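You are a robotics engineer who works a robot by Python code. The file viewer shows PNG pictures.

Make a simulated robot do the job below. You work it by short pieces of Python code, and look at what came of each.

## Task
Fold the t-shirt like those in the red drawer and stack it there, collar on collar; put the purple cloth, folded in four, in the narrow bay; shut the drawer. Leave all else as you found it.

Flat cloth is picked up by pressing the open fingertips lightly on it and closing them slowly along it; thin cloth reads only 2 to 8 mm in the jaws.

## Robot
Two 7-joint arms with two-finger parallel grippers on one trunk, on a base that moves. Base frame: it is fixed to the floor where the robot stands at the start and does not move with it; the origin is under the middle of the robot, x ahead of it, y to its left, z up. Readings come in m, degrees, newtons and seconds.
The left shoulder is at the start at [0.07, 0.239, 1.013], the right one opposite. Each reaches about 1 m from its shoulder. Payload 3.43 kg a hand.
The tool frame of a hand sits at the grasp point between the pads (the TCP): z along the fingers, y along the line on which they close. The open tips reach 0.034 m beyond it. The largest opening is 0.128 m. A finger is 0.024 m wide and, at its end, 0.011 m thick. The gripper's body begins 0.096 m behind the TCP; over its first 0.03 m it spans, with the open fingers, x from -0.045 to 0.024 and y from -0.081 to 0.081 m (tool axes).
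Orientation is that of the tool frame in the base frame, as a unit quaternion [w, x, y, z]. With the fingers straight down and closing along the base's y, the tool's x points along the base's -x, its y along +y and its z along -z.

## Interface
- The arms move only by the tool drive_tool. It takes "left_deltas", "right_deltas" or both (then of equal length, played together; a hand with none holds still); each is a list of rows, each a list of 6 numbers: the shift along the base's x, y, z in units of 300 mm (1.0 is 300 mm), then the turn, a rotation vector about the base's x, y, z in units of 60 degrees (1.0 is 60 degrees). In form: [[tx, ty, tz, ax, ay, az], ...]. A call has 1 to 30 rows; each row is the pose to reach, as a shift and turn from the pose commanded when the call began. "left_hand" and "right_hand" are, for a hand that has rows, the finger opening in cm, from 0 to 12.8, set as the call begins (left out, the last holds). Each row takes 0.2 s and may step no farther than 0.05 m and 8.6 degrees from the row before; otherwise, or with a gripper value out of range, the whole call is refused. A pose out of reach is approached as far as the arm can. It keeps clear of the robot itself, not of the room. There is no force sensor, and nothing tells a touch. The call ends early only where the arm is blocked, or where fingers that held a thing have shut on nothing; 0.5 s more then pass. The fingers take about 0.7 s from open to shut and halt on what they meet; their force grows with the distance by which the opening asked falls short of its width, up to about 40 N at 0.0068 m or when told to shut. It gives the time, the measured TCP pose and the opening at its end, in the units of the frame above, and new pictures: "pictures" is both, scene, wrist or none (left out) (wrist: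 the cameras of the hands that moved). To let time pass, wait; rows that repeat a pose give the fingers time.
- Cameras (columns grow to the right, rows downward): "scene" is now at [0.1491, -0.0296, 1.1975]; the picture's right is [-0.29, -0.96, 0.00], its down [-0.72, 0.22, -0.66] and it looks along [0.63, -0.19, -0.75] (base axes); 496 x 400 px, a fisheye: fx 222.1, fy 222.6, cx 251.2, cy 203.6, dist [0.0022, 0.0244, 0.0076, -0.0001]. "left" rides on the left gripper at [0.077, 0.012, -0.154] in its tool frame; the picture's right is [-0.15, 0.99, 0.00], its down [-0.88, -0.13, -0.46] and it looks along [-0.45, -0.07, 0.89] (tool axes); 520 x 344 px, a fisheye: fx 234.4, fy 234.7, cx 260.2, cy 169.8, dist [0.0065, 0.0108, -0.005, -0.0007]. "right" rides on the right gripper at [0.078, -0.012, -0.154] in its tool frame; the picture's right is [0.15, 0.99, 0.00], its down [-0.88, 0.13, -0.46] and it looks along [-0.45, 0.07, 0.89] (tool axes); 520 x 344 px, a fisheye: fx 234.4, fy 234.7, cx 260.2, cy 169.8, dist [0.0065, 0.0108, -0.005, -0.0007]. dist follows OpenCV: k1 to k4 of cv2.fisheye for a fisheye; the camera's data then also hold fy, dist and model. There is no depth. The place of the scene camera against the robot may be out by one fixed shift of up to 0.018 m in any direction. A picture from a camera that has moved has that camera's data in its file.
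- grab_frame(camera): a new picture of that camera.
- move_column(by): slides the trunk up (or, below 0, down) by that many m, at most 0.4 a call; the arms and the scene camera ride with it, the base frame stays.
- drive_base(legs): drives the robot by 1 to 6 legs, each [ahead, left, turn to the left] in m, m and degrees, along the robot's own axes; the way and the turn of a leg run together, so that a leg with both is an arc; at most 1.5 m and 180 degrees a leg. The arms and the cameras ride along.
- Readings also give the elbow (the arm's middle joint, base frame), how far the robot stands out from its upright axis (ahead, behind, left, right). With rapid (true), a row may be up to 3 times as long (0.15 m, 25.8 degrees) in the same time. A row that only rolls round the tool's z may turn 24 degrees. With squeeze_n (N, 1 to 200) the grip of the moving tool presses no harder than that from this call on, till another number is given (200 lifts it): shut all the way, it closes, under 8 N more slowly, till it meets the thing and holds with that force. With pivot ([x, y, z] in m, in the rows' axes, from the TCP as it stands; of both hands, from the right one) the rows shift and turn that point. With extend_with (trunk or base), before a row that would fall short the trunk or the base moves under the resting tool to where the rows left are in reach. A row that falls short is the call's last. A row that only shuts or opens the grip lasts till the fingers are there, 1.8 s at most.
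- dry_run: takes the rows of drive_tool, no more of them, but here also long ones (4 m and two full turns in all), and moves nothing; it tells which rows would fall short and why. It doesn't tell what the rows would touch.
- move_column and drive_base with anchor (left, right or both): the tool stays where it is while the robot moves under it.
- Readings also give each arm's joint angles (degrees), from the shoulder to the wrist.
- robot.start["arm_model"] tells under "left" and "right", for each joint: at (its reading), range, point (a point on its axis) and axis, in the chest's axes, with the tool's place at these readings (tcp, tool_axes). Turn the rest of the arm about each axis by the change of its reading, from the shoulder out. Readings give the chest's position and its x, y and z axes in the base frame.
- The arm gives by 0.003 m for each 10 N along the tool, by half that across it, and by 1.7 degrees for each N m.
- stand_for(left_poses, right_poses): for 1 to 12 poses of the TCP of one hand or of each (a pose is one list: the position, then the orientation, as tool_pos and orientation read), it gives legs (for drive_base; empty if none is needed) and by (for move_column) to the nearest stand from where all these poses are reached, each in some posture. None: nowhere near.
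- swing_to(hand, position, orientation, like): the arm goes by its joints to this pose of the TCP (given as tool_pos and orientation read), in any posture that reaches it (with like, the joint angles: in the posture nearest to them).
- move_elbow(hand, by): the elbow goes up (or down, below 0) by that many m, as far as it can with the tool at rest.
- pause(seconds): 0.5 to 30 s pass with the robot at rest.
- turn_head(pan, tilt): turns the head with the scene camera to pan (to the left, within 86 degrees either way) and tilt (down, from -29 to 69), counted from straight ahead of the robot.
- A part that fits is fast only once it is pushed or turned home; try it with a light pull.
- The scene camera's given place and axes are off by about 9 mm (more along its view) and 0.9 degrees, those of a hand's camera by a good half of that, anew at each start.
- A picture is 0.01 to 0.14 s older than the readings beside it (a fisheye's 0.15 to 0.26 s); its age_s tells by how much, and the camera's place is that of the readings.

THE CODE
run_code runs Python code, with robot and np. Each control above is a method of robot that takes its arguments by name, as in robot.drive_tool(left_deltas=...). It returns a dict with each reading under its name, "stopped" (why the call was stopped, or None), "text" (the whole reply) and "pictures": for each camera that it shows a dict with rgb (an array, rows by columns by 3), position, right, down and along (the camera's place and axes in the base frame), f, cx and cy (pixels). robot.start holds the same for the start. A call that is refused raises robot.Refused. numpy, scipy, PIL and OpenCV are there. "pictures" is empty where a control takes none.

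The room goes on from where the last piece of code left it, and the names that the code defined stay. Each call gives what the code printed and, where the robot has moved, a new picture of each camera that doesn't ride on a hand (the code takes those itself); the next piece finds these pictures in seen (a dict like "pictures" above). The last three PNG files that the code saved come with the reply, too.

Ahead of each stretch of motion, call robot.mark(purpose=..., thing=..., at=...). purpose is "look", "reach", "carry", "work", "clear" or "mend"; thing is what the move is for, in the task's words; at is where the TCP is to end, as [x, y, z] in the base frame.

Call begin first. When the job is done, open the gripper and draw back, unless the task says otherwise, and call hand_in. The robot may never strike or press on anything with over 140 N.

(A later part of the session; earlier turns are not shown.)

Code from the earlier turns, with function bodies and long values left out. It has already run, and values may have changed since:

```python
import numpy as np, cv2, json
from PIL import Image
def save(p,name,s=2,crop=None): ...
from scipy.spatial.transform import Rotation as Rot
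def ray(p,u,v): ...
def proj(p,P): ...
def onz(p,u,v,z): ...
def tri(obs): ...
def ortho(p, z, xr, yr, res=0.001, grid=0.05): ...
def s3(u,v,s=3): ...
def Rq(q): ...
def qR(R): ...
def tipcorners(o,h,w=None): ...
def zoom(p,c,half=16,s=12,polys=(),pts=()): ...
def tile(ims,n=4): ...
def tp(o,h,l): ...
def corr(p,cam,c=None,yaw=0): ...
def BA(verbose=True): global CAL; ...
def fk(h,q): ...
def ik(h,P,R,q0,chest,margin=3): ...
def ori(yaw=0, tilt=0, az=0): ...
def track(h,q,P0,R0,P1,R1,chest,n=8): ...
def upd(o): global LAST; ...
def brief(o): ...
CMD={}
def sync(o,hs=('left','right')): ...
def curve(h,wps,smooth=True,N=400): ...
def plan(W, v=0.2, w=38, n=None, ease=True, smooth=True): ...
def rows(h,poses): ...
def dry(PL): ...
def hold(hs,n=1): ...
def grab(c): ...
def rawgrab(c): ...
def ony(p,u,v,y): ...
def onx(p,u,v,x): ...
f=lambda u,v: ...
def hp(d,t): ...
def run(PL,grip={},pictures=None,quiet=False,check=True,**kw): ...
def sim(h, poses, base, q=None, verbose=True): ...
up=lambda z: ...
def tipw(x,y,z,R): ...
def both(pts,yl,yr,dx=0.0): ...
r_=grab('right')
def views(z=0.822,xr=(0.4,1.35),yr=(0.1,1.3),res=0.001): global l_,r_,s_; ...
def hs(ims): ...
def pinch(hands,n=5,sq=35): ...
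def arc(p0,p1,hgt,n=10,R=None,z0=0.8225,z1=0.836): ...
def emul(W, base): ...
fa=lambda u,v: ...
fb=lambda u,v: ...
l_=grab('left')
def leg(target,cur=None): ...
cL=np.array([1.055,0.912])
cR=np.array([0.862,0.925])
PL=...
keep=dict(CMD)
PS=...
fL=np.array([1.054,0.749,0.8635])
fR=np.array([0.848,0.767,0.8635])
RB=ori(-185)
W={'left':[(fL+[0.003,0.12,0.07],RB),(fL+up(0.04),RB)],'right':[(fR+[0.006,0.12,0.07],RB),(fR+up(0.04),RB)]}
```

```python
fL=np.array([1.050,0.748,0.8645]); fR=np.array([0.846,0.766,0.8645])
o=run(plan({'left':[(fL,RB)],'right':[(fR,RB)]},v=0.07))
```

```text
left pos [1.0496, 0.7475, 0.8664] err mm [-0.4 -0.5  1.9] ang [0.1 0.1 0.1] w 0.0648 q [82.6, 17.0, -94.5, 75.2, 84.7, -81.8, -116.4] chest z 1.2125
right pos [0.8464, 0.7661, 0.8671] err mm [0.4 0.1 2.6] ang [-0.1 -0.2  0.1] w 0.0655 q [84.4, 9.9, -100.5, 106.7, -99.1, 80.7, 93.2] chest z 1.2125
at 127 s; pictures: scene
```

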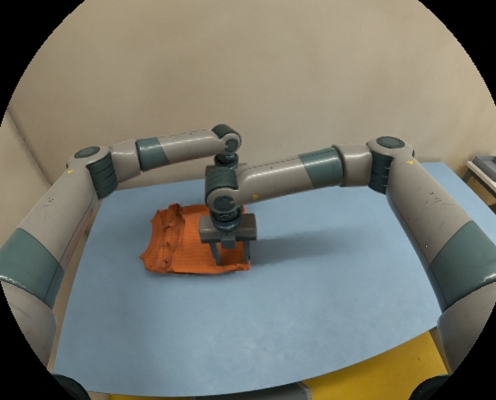

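```python
robot.mark(purpose="work",thing="t-shirt",at=list(fL))
o=run(hold(['left','right'],8),grip={'left':0,'right':0},squeeze_n=7,check=False)
o=run(hold(['left','right'],2),grip={'left':0,'right':0},squeeze_n=38,check=False)
views(z=0.835,xr=(0.7,1.2),yr=(0.55,1.1),res=0.0006)
```

```text
left pos [1.0493, 0.7477, 0.8658] err mm [-0.7 -0.3  1.3] ang [0.1 0.1 0.1] w 0.0104 q [82.5, 17.1, -94.4, 75.4, 84.5, -81.9, -116.3] chest z 1.2124
right pos [0.8458, 0.7653, 0.8661] err mm [-0.2 -0.7  1.6] ang [ 0.2 -0.2  0.1] w 0.0136 q [84.2, 10.2, -100.5, 107.0, -99.4, 80.6, 93.3] chest z 1.2124
left pos [1.0492, 0.748, 0.8661] err mm [-0.8  0.   1.6] ang [0.2 0.1 0.1] w 0.0066 q [82.5, 17.1, -94.4, 75.4, 84.5, -82.0, -116.3] chest z 1.2124
right pos [0.8461, 0.7653, 0.8666] err mm [ 0.1 -0.7  2.1] ang [ 0.2 -0.2  0.1] w 0.0082 q [84.2, 10.2, -100.4, 107.0, -99.4, 80.6, 93.4] chest z 1.2124
at 133 s; pictures: scene, s.png, o2.png, lr.png
```

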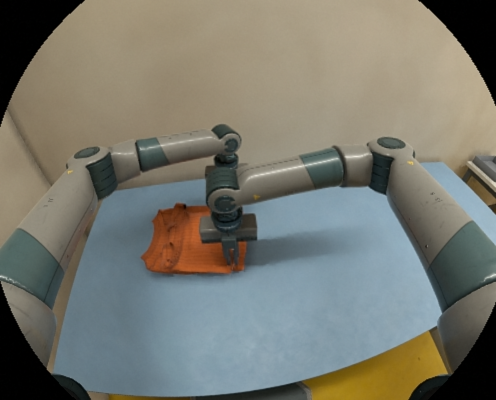

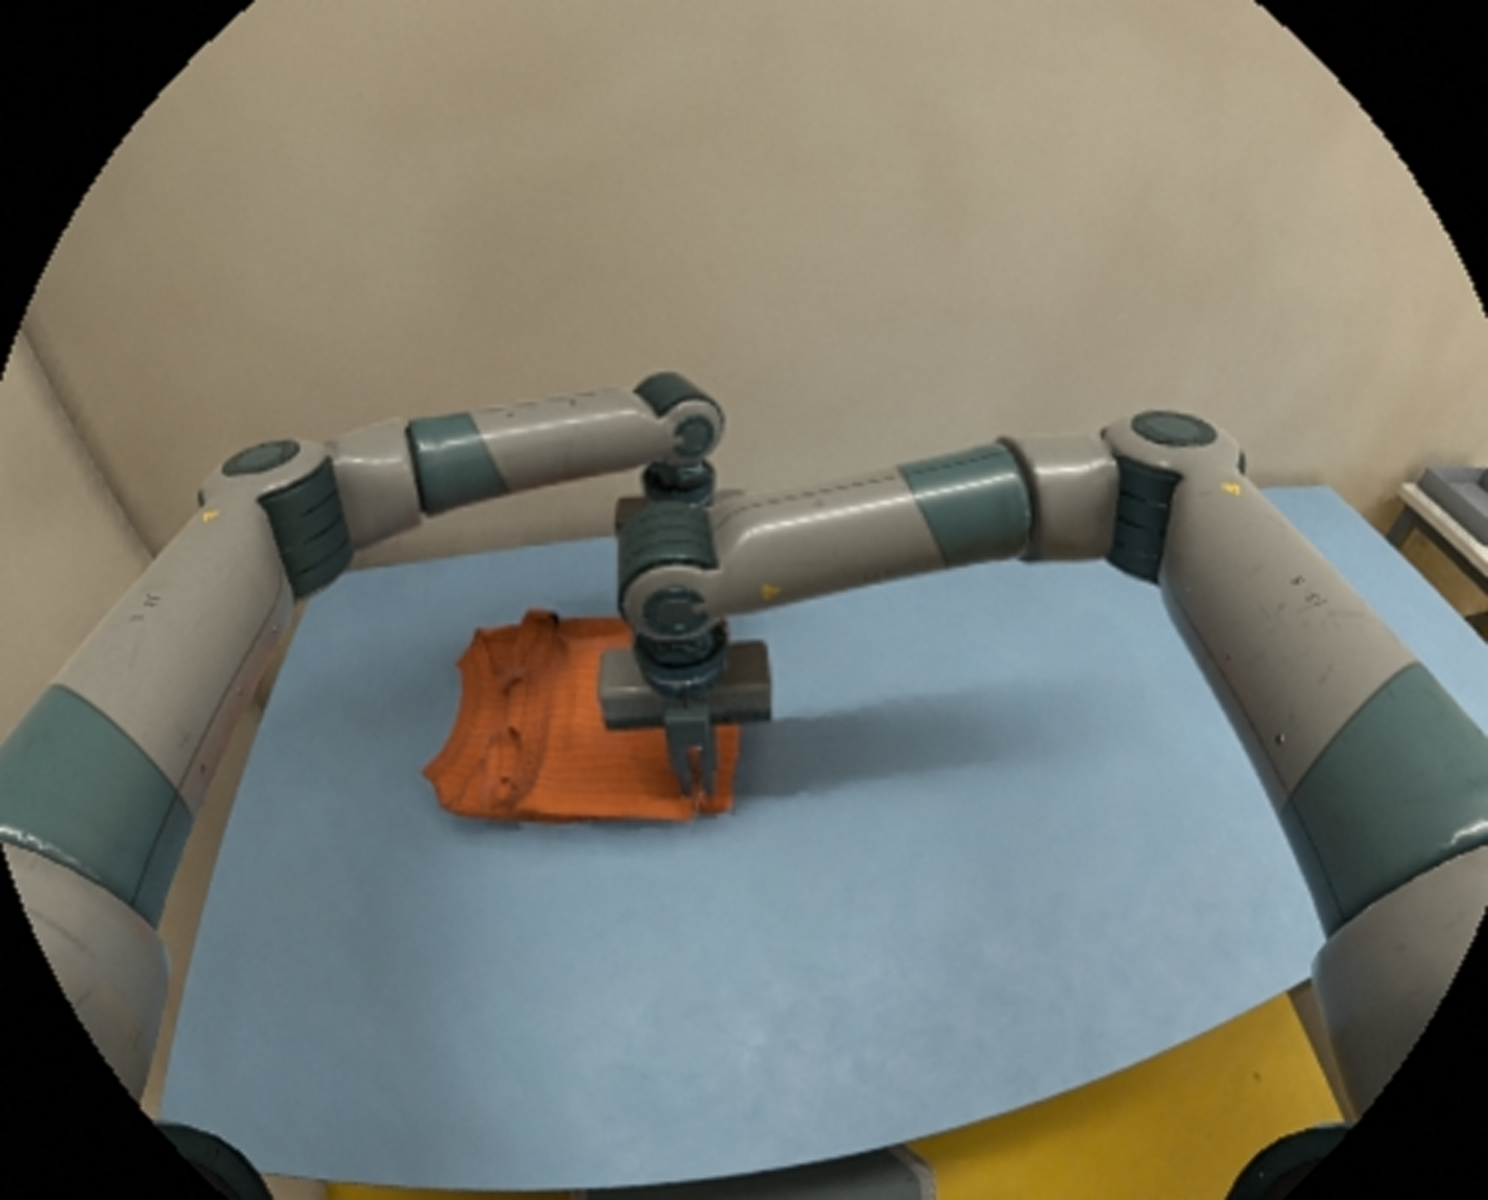

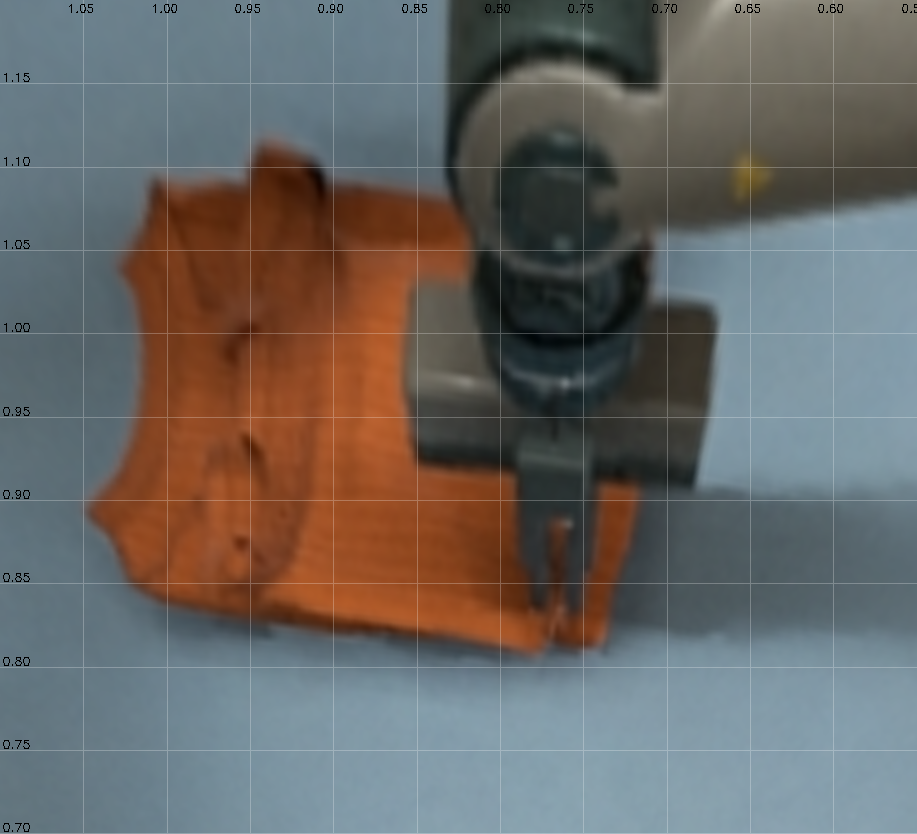

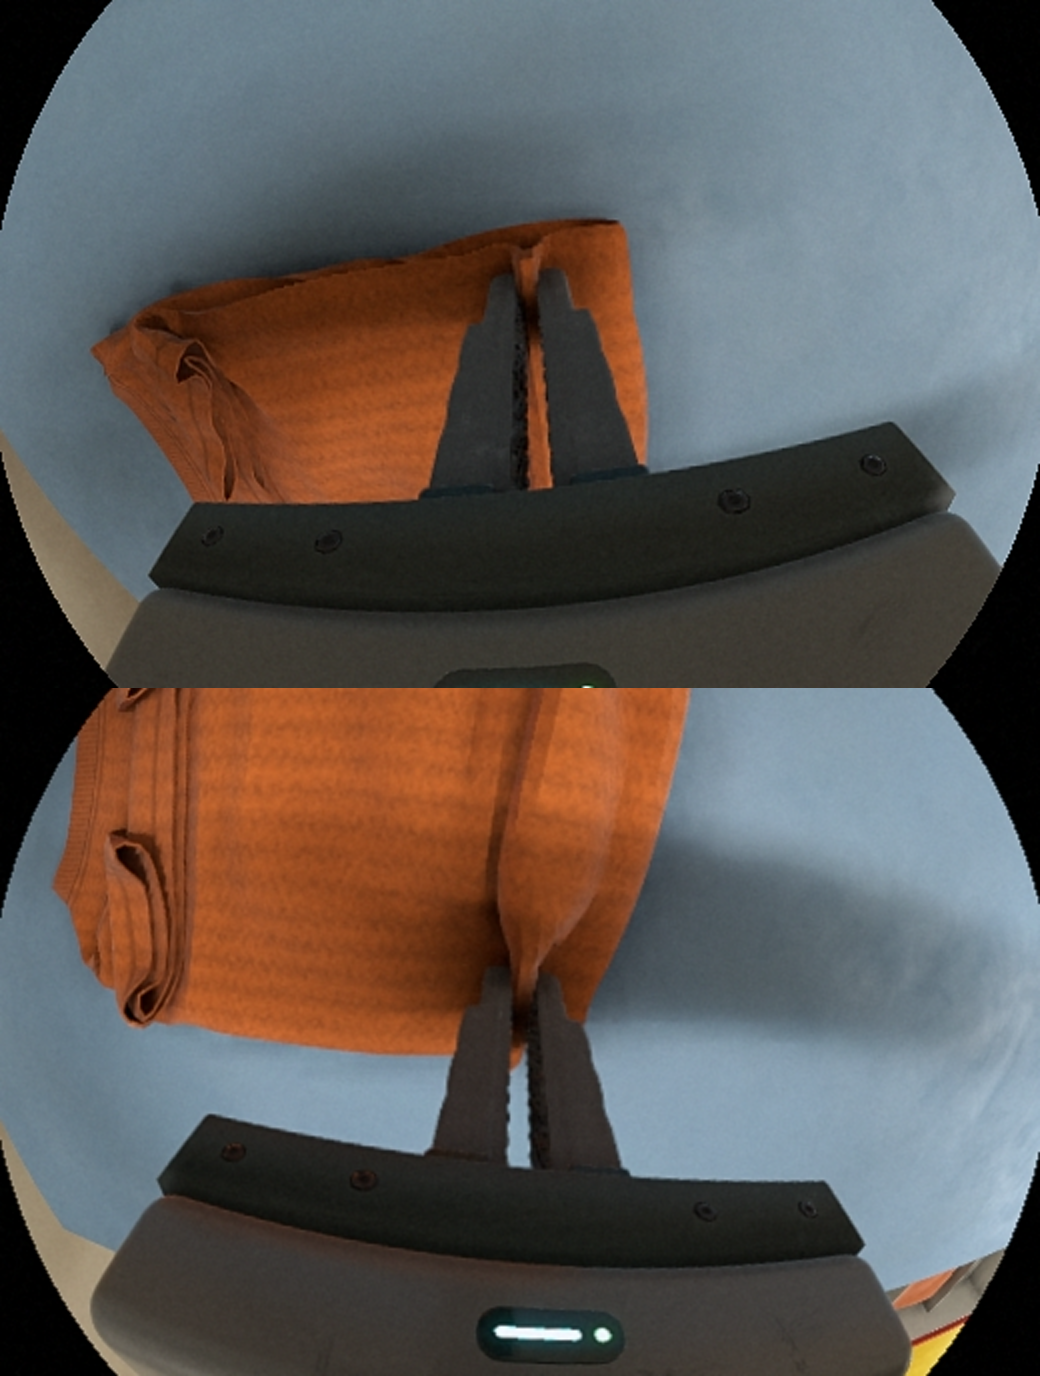

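```python
robot.mark(purpose="mend",thing="t-shirt",at=list(fL+[0,-0.025,0.025]))
PL={h:[(CMD[h][0]+up(0.001),RB)]*2+[(CMD[h][0]+up(0.012),RB),(CMD[h][0]+[-0.001,-0.012,0.026],RB),(CMD[h][0]+[-0.002,-0.024,0.03],RB)] for h in CMD}
o=run(PL,grip={'left':6.5,'right':6.5},squeeze_n=38)
views(z=0.835,xr=(0.7,1.2),yr=(0.55,1.1),res=0.0006)
Image.fromarray(hs([ortho(l_,0.833,(0.78,1.15),(0.62,0.95),res=0.0005),ortho(r_,0.833,(0.78,1.15),(0.62,0.95),res=0.0005)])).save('o.png')
```

```text
left pos [1.0477, 0.7231, 0.8951] err mm [-0.3 -0.9  0.6] ang [0.2 0.3 0.1] w 0.0649 q [85.2, 14.4, -94.2, 74.0, 87.0, -83.7, -115.4] chest z 1.2112
right pos [0.8434, 0.7413, 0.8949] err mm [-0.6 -0.7  0.4] ang [ 0.3 -0.2  0.1] w 0.0651 q [86.7, 13.7, -98.7, 110.6, -96.9, 82.1, 93.0] chest z 1.2112
at 135 s; pictures: scene, o2.png, lr.png, o.png
```

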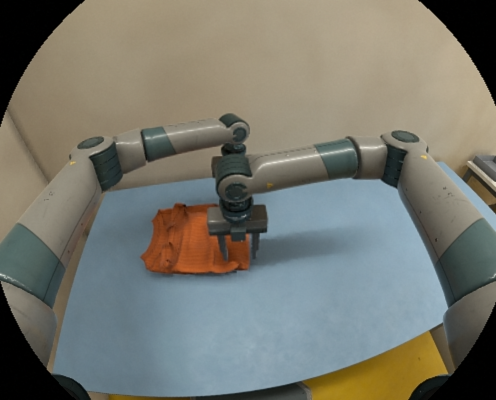

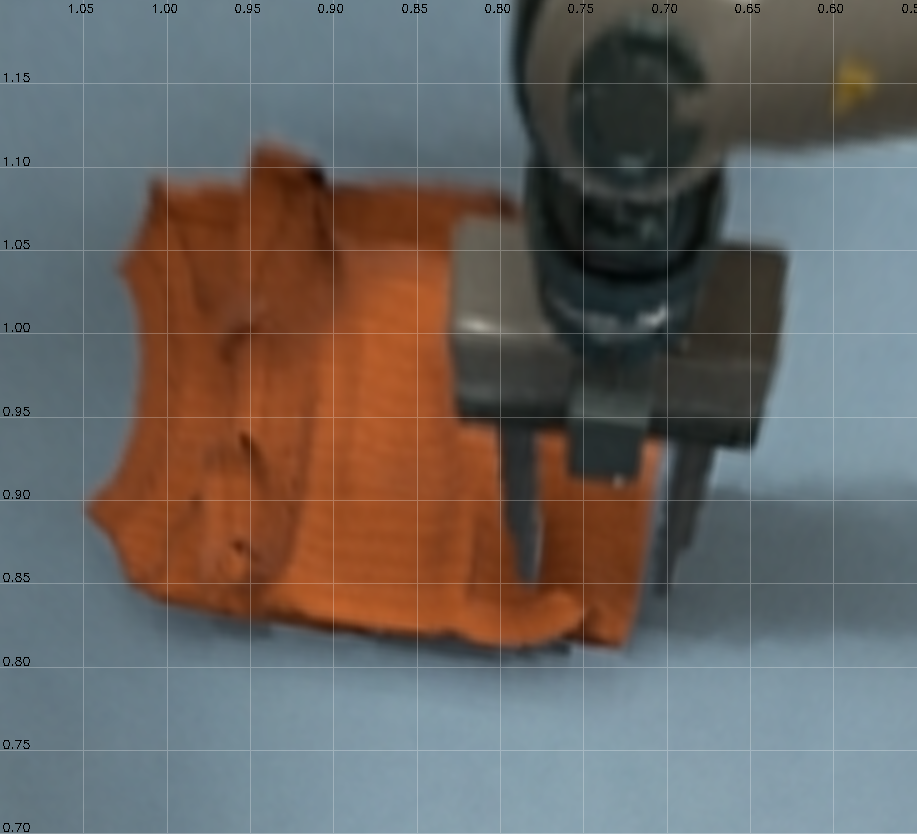

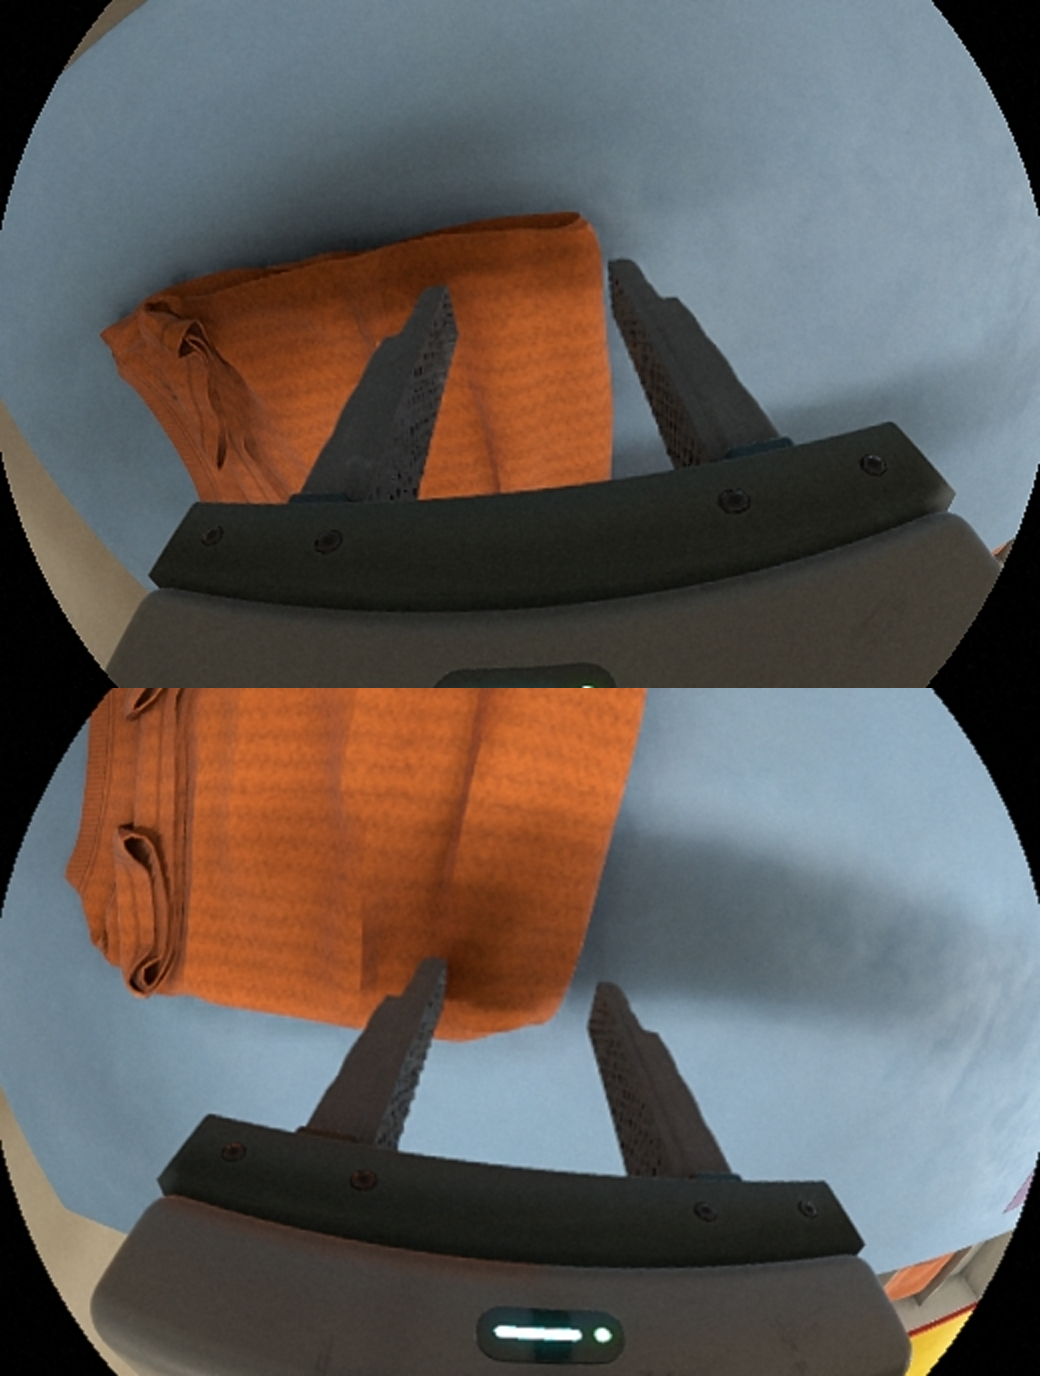

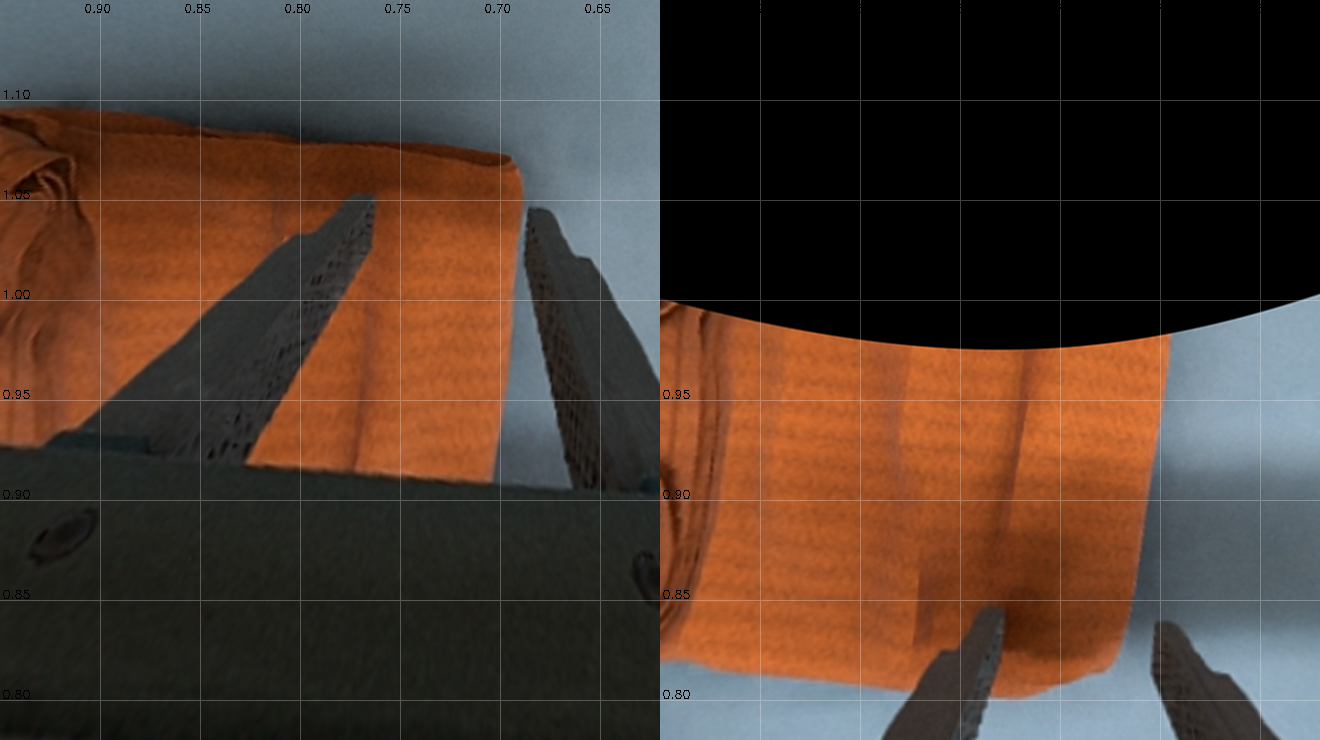

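```python
RB=ori(-187)
fL=np.array([1.043,0.7150,0.8640]); fR=np.array([0.844,0.7425,0.8645])
robot.mark(purpose="reach",thing="t-shirt",at=list(fL))
o=run(plan({'left':[(fL+up(0.024),RB),(fL,RB)],'right':[(fR+up(0.024),RB),(fR,RB)]},v=0.04),grip={'left':4.4,'right':4.4})
l0=grab('left');r0=grab('right')
robot.mark(purpose="work",thing="t-shirt",at=list(fL))
o=run(hold(['left','right'],5),grip={'left':0,'right':0},squeeze_n=7,check=False)
o=run(hold(['left','right'],2),grip={'left':0,'right':0},squeeze_n=38,check=False)
views(z=0.835,xr=(0.7,1.2),yr=(0.55,1.1),res=0.0006)
Image.fromarray(tile([cv2.resize(x['rgb'][60:240,150:370],None,fx=3,fy=3,interpolation=cv2.INTER_CUBIC) for x in(l0,r0,l_,r_)],2)).save('o.png')
```

```text
left pos [1.0426, 0.7142, 0.865] err mm [-0.4 -0.8  1. ] ang [0.2 0.1 0.1] w 0.044 q [82.8, 13.2, -94.8, 73.0, 84.8, -81.8, -116.8] chest z 1.2113
right pos [0.8436, 0.7421, 0.8658] err mm [-0.4 -0.4  1.3] ang [ 0.3 -0.   0. ] w 0.044 q [84.1, 13.4, -100.2, 109.3, -99.7, 80.8, 94.5] chest z 1.2113
left pos [1.0422, 0.7137, 0.8651] err mm [-0.8 -1.3  1.1] ang [ 0.3 -0.1  0.1] w 0.0124 q [82.9, 13.2, -94.7, 73.1, 84.8, -82.0, -116.5] chest z 1.2091
right pos [0.844, 0.7415, 0.8665] err mm [ 0. -1.  2.] ang [ 0.2 -0.   0. ] w 0.0121 q [85.2, 13.3, -101.1, 109.3, -98.9, 79.9, 94.6] chest z 1.2091
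left pos [1.0422, 0.7137, 0.865] err mm [-0.8 -1.3  1. ] ang [ 0.3 -0.   0.2] w 0.007 q [82.9, 13.1, -94.7, 73.0, 84.8, -82.1, -116.6] chest z 1.2091
right pos [0.844, 0.7416, 0.8669] err mm [ 0.  -0.9  2.4] ang [ 0.3 -0.1  0. ] w 0.0066 q [85.2, 13.3, -101.1, 109.4, -98.9, 79.9, 94.7] chest z 1.2091
at 141 s; pictures: scene, o2.png, lr.png, o.png
```

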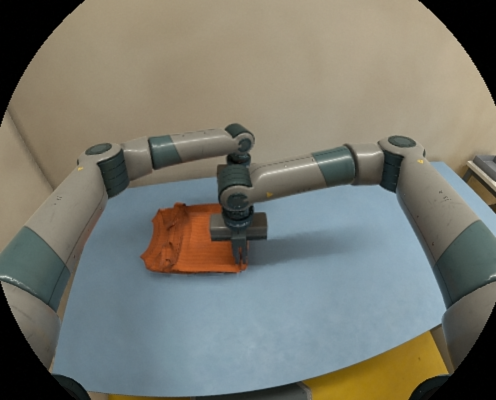

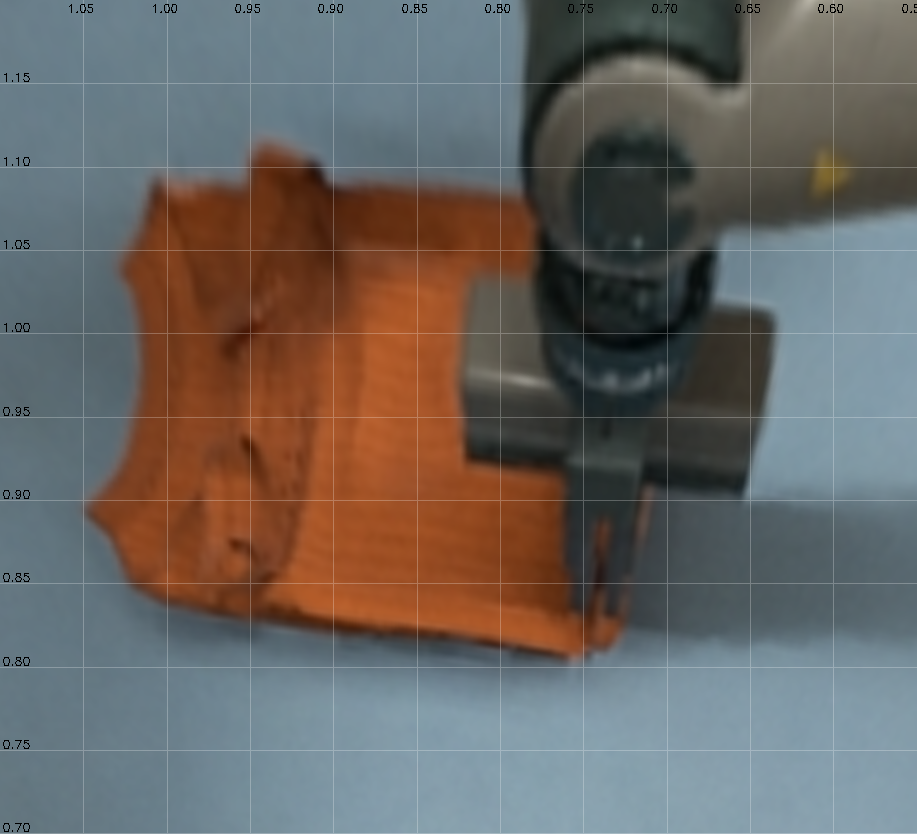

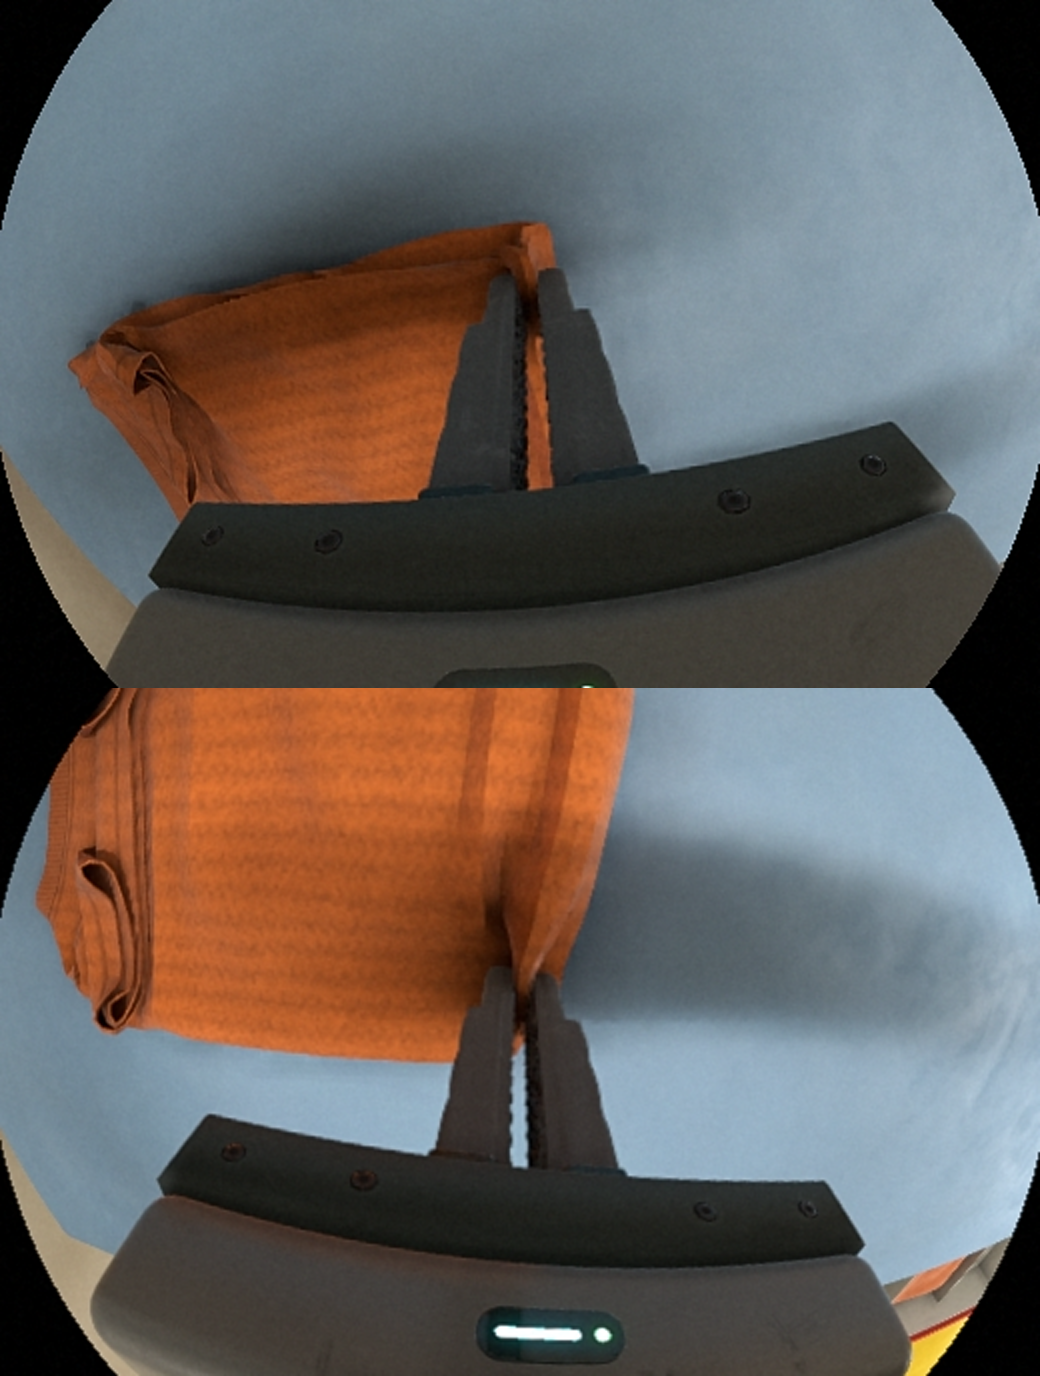

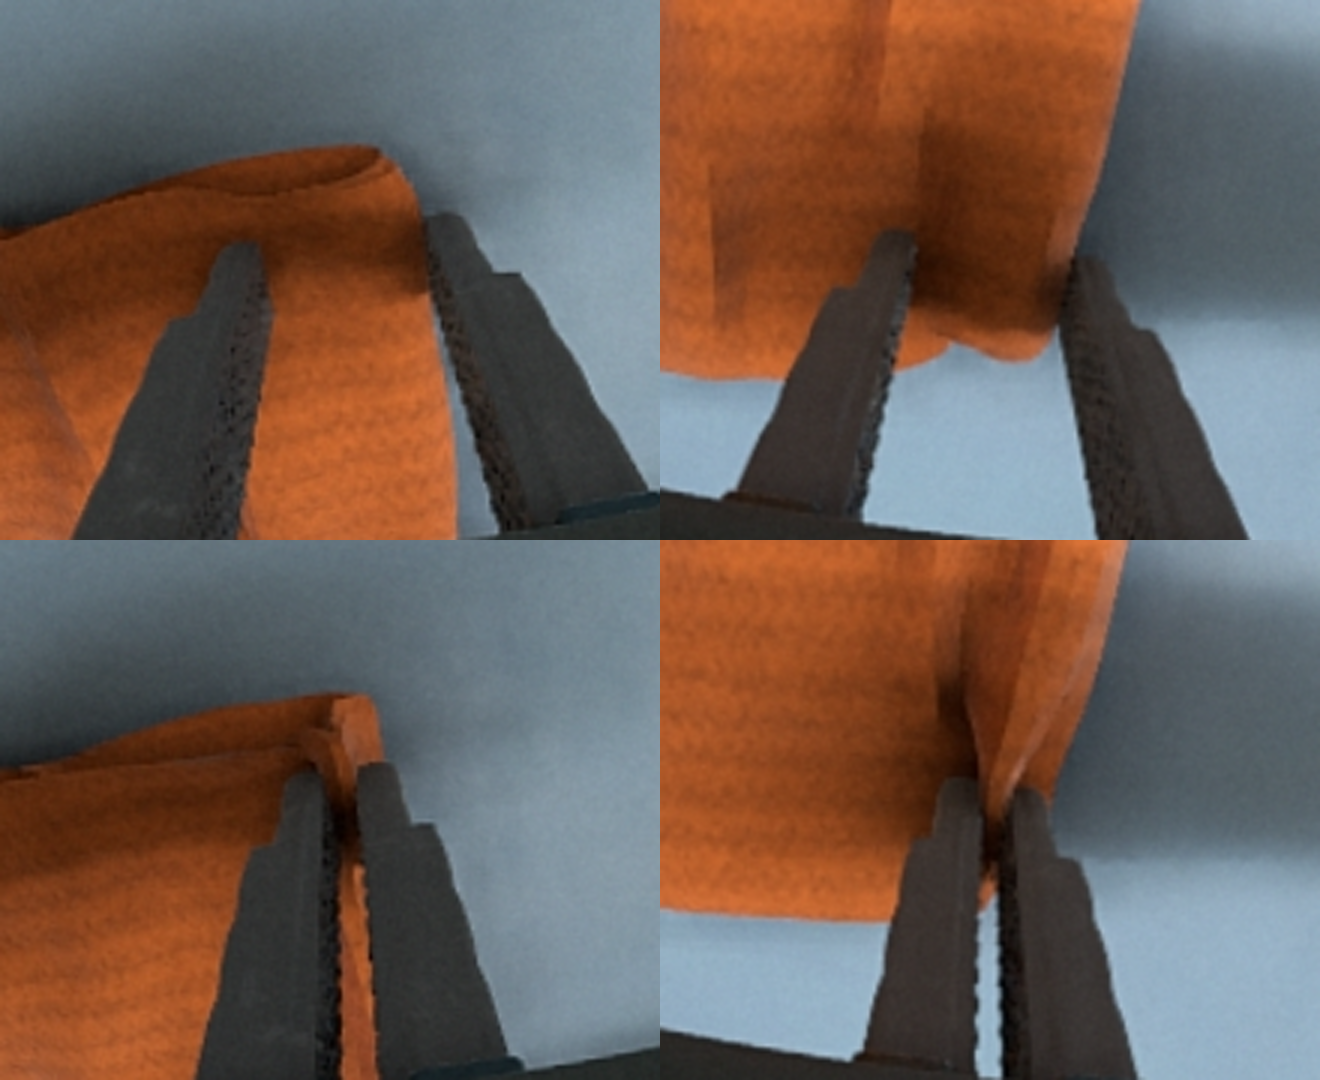

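```python
robot.mark(purpose="carry",thing="t-shirt",at=[1.0,0.79,1.23])
W={h:[(CMD[h][0]+[0.002,0.02,0.12],RB),(CMD[h][0]+[0.006,0.06,0.27],RB),(CMD[h][0]+[0.006,0.06,0.365],RB)] for h in CMD}
o=run(plan(W,v=0.14))
views(z=0.835,xr=(0.7,1.2),yr=(0.55,1.1),res=0.0006)
```

```text
left pos [1.0492, 0.7748, 1.2291] err mm [ 0.2 -0.2  0.1] ang [ 0.2 -0.   0.1] w 0.0063 q [113.0, 16.6, -90.1, 66.9, 107.8, -104.4, -124.6] chest z 1.2109
right pos [0.85, 0.8023, 1.2295] err mm [ 0.  -0.2 -0. ] ang [0.2 0.1 0. ] w 0.0063 q [115.5, 5.1, -81.2, 92.4, -64.0, 98.9, 88.7] chest z 1.2109
at 145 s; pictures: scene, s.png, o2.png, lr.png
```

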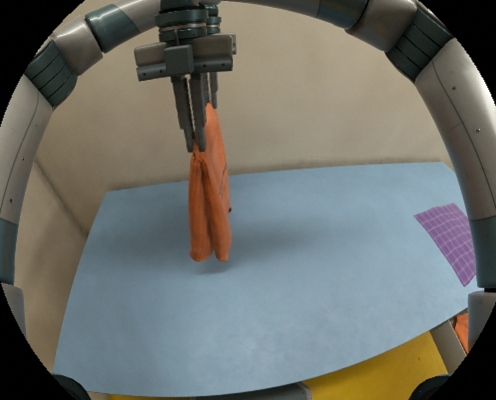

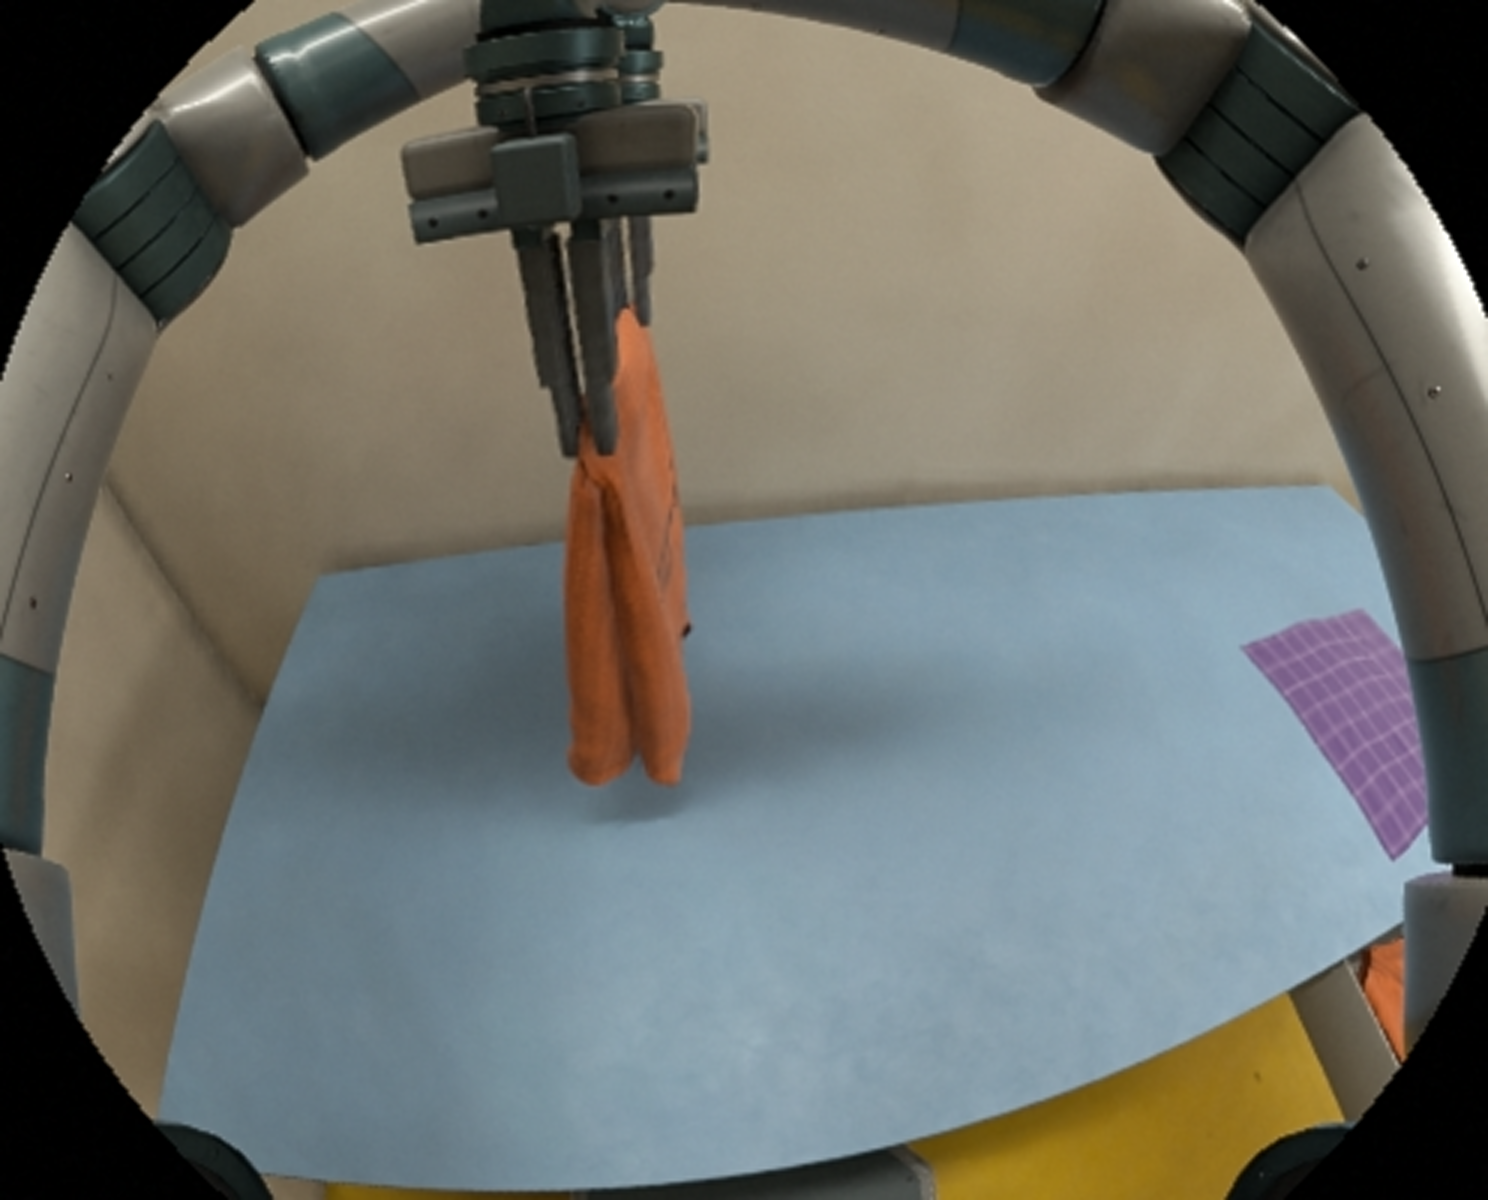

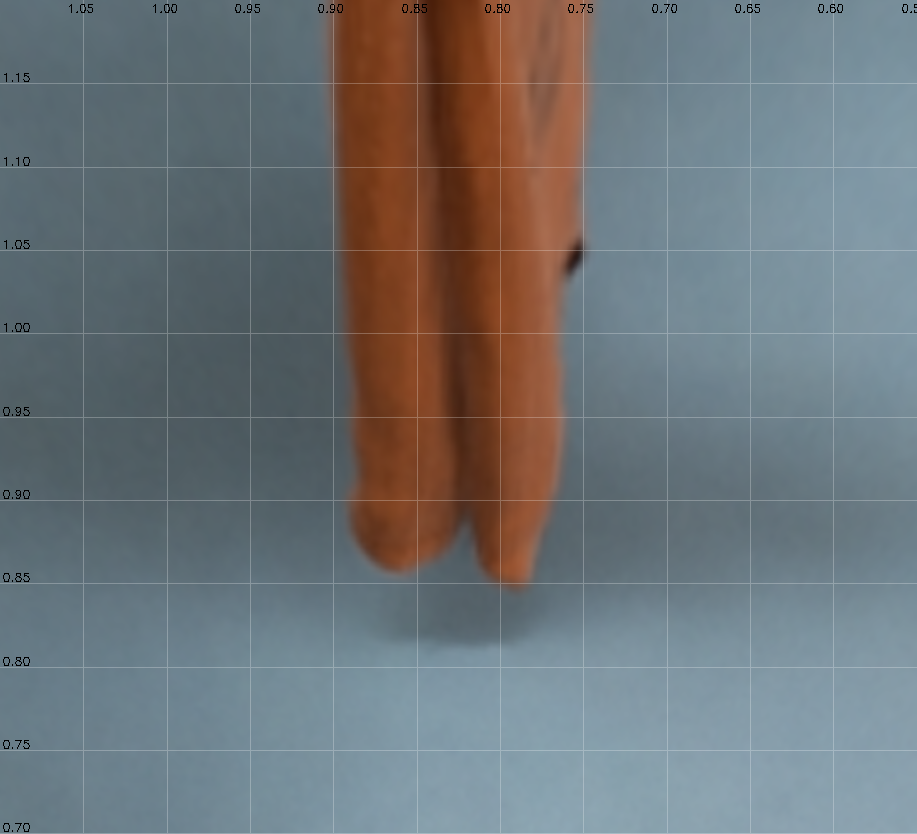

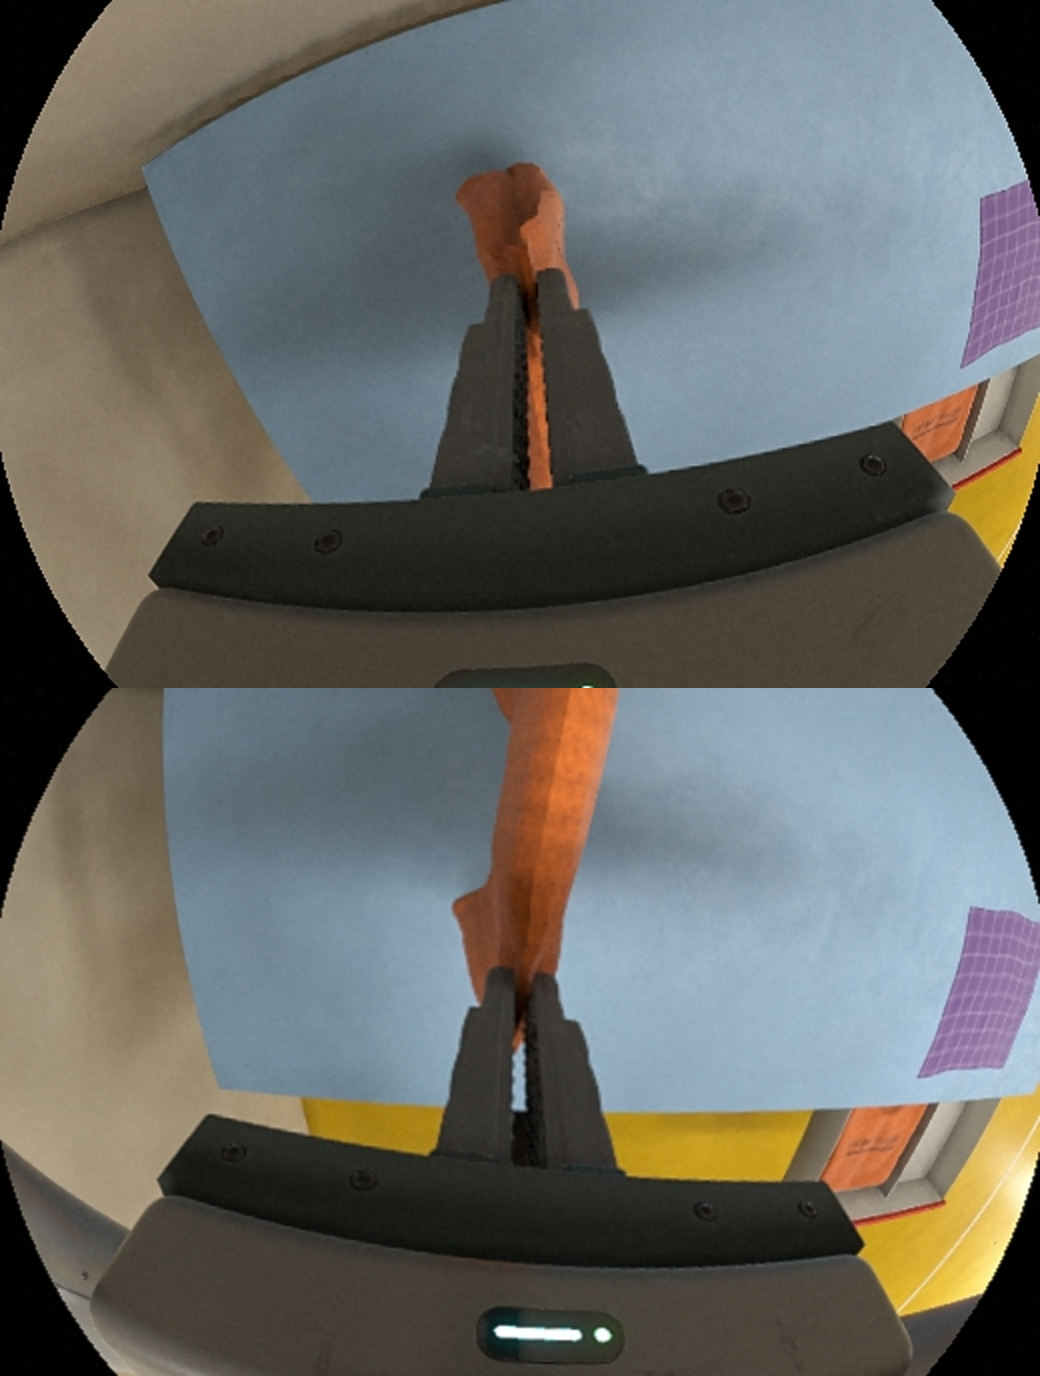

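```python
def rigid(mid1,dyaw,n=10):
    m0=(CMD['left'][0]+CMD['right'][0])/2; W={h:[] for h in CMD}
    for s in np.linspace(0,1,n+1)[1:]:
        Rz=Rot.from_euler('z',dyaw*s,degrees=True)
        for h in W: W[h].append((m0+(np.array(mid1)-m0)*s+Rz.apply(CMD[h][0]-m0),Rz*CMD[h][1]))
    return W
robot.mark(purpose="carry",thing="t-shirt",at=[0.93,0.80,1.235])
o=run(plan(rigid([0.915,0.703,1.235],88.2),v=0.15,w=28))
s_=grab('scene'); save(s_,'s.png',3)
l_=grab('left');r_=grab('right'); Image.fromarray(np.vstack([cv2.resize(x['rgb'],None,fx=2,fy=2,interpolation=cv2.INTER_CUBIC) for x in(l_,r_)])).save('lr.png')
```

```text
left pos [0.9317, 0.8011, 1.235] err mm [-0.2 -0.9  0.3] ang [0.2 0.1 0. ] w 0.0049 q [123.6, 25.9, -97.8, 94.3, 120.3, -95.2, -21.3] chest z 1.2101
right pos [0.8972, 0.6031, 1.2352] err mm [-0.9 -0.9 -0.1] ang [ 0.2 -0.  -0.3] w 0.006 q [117.2, 26.5, -88.1, 94.6, -64.4, 101.3, -19.5] chest z 1.2101
at 151 s; pictures: scene, s.png, lr.png
```

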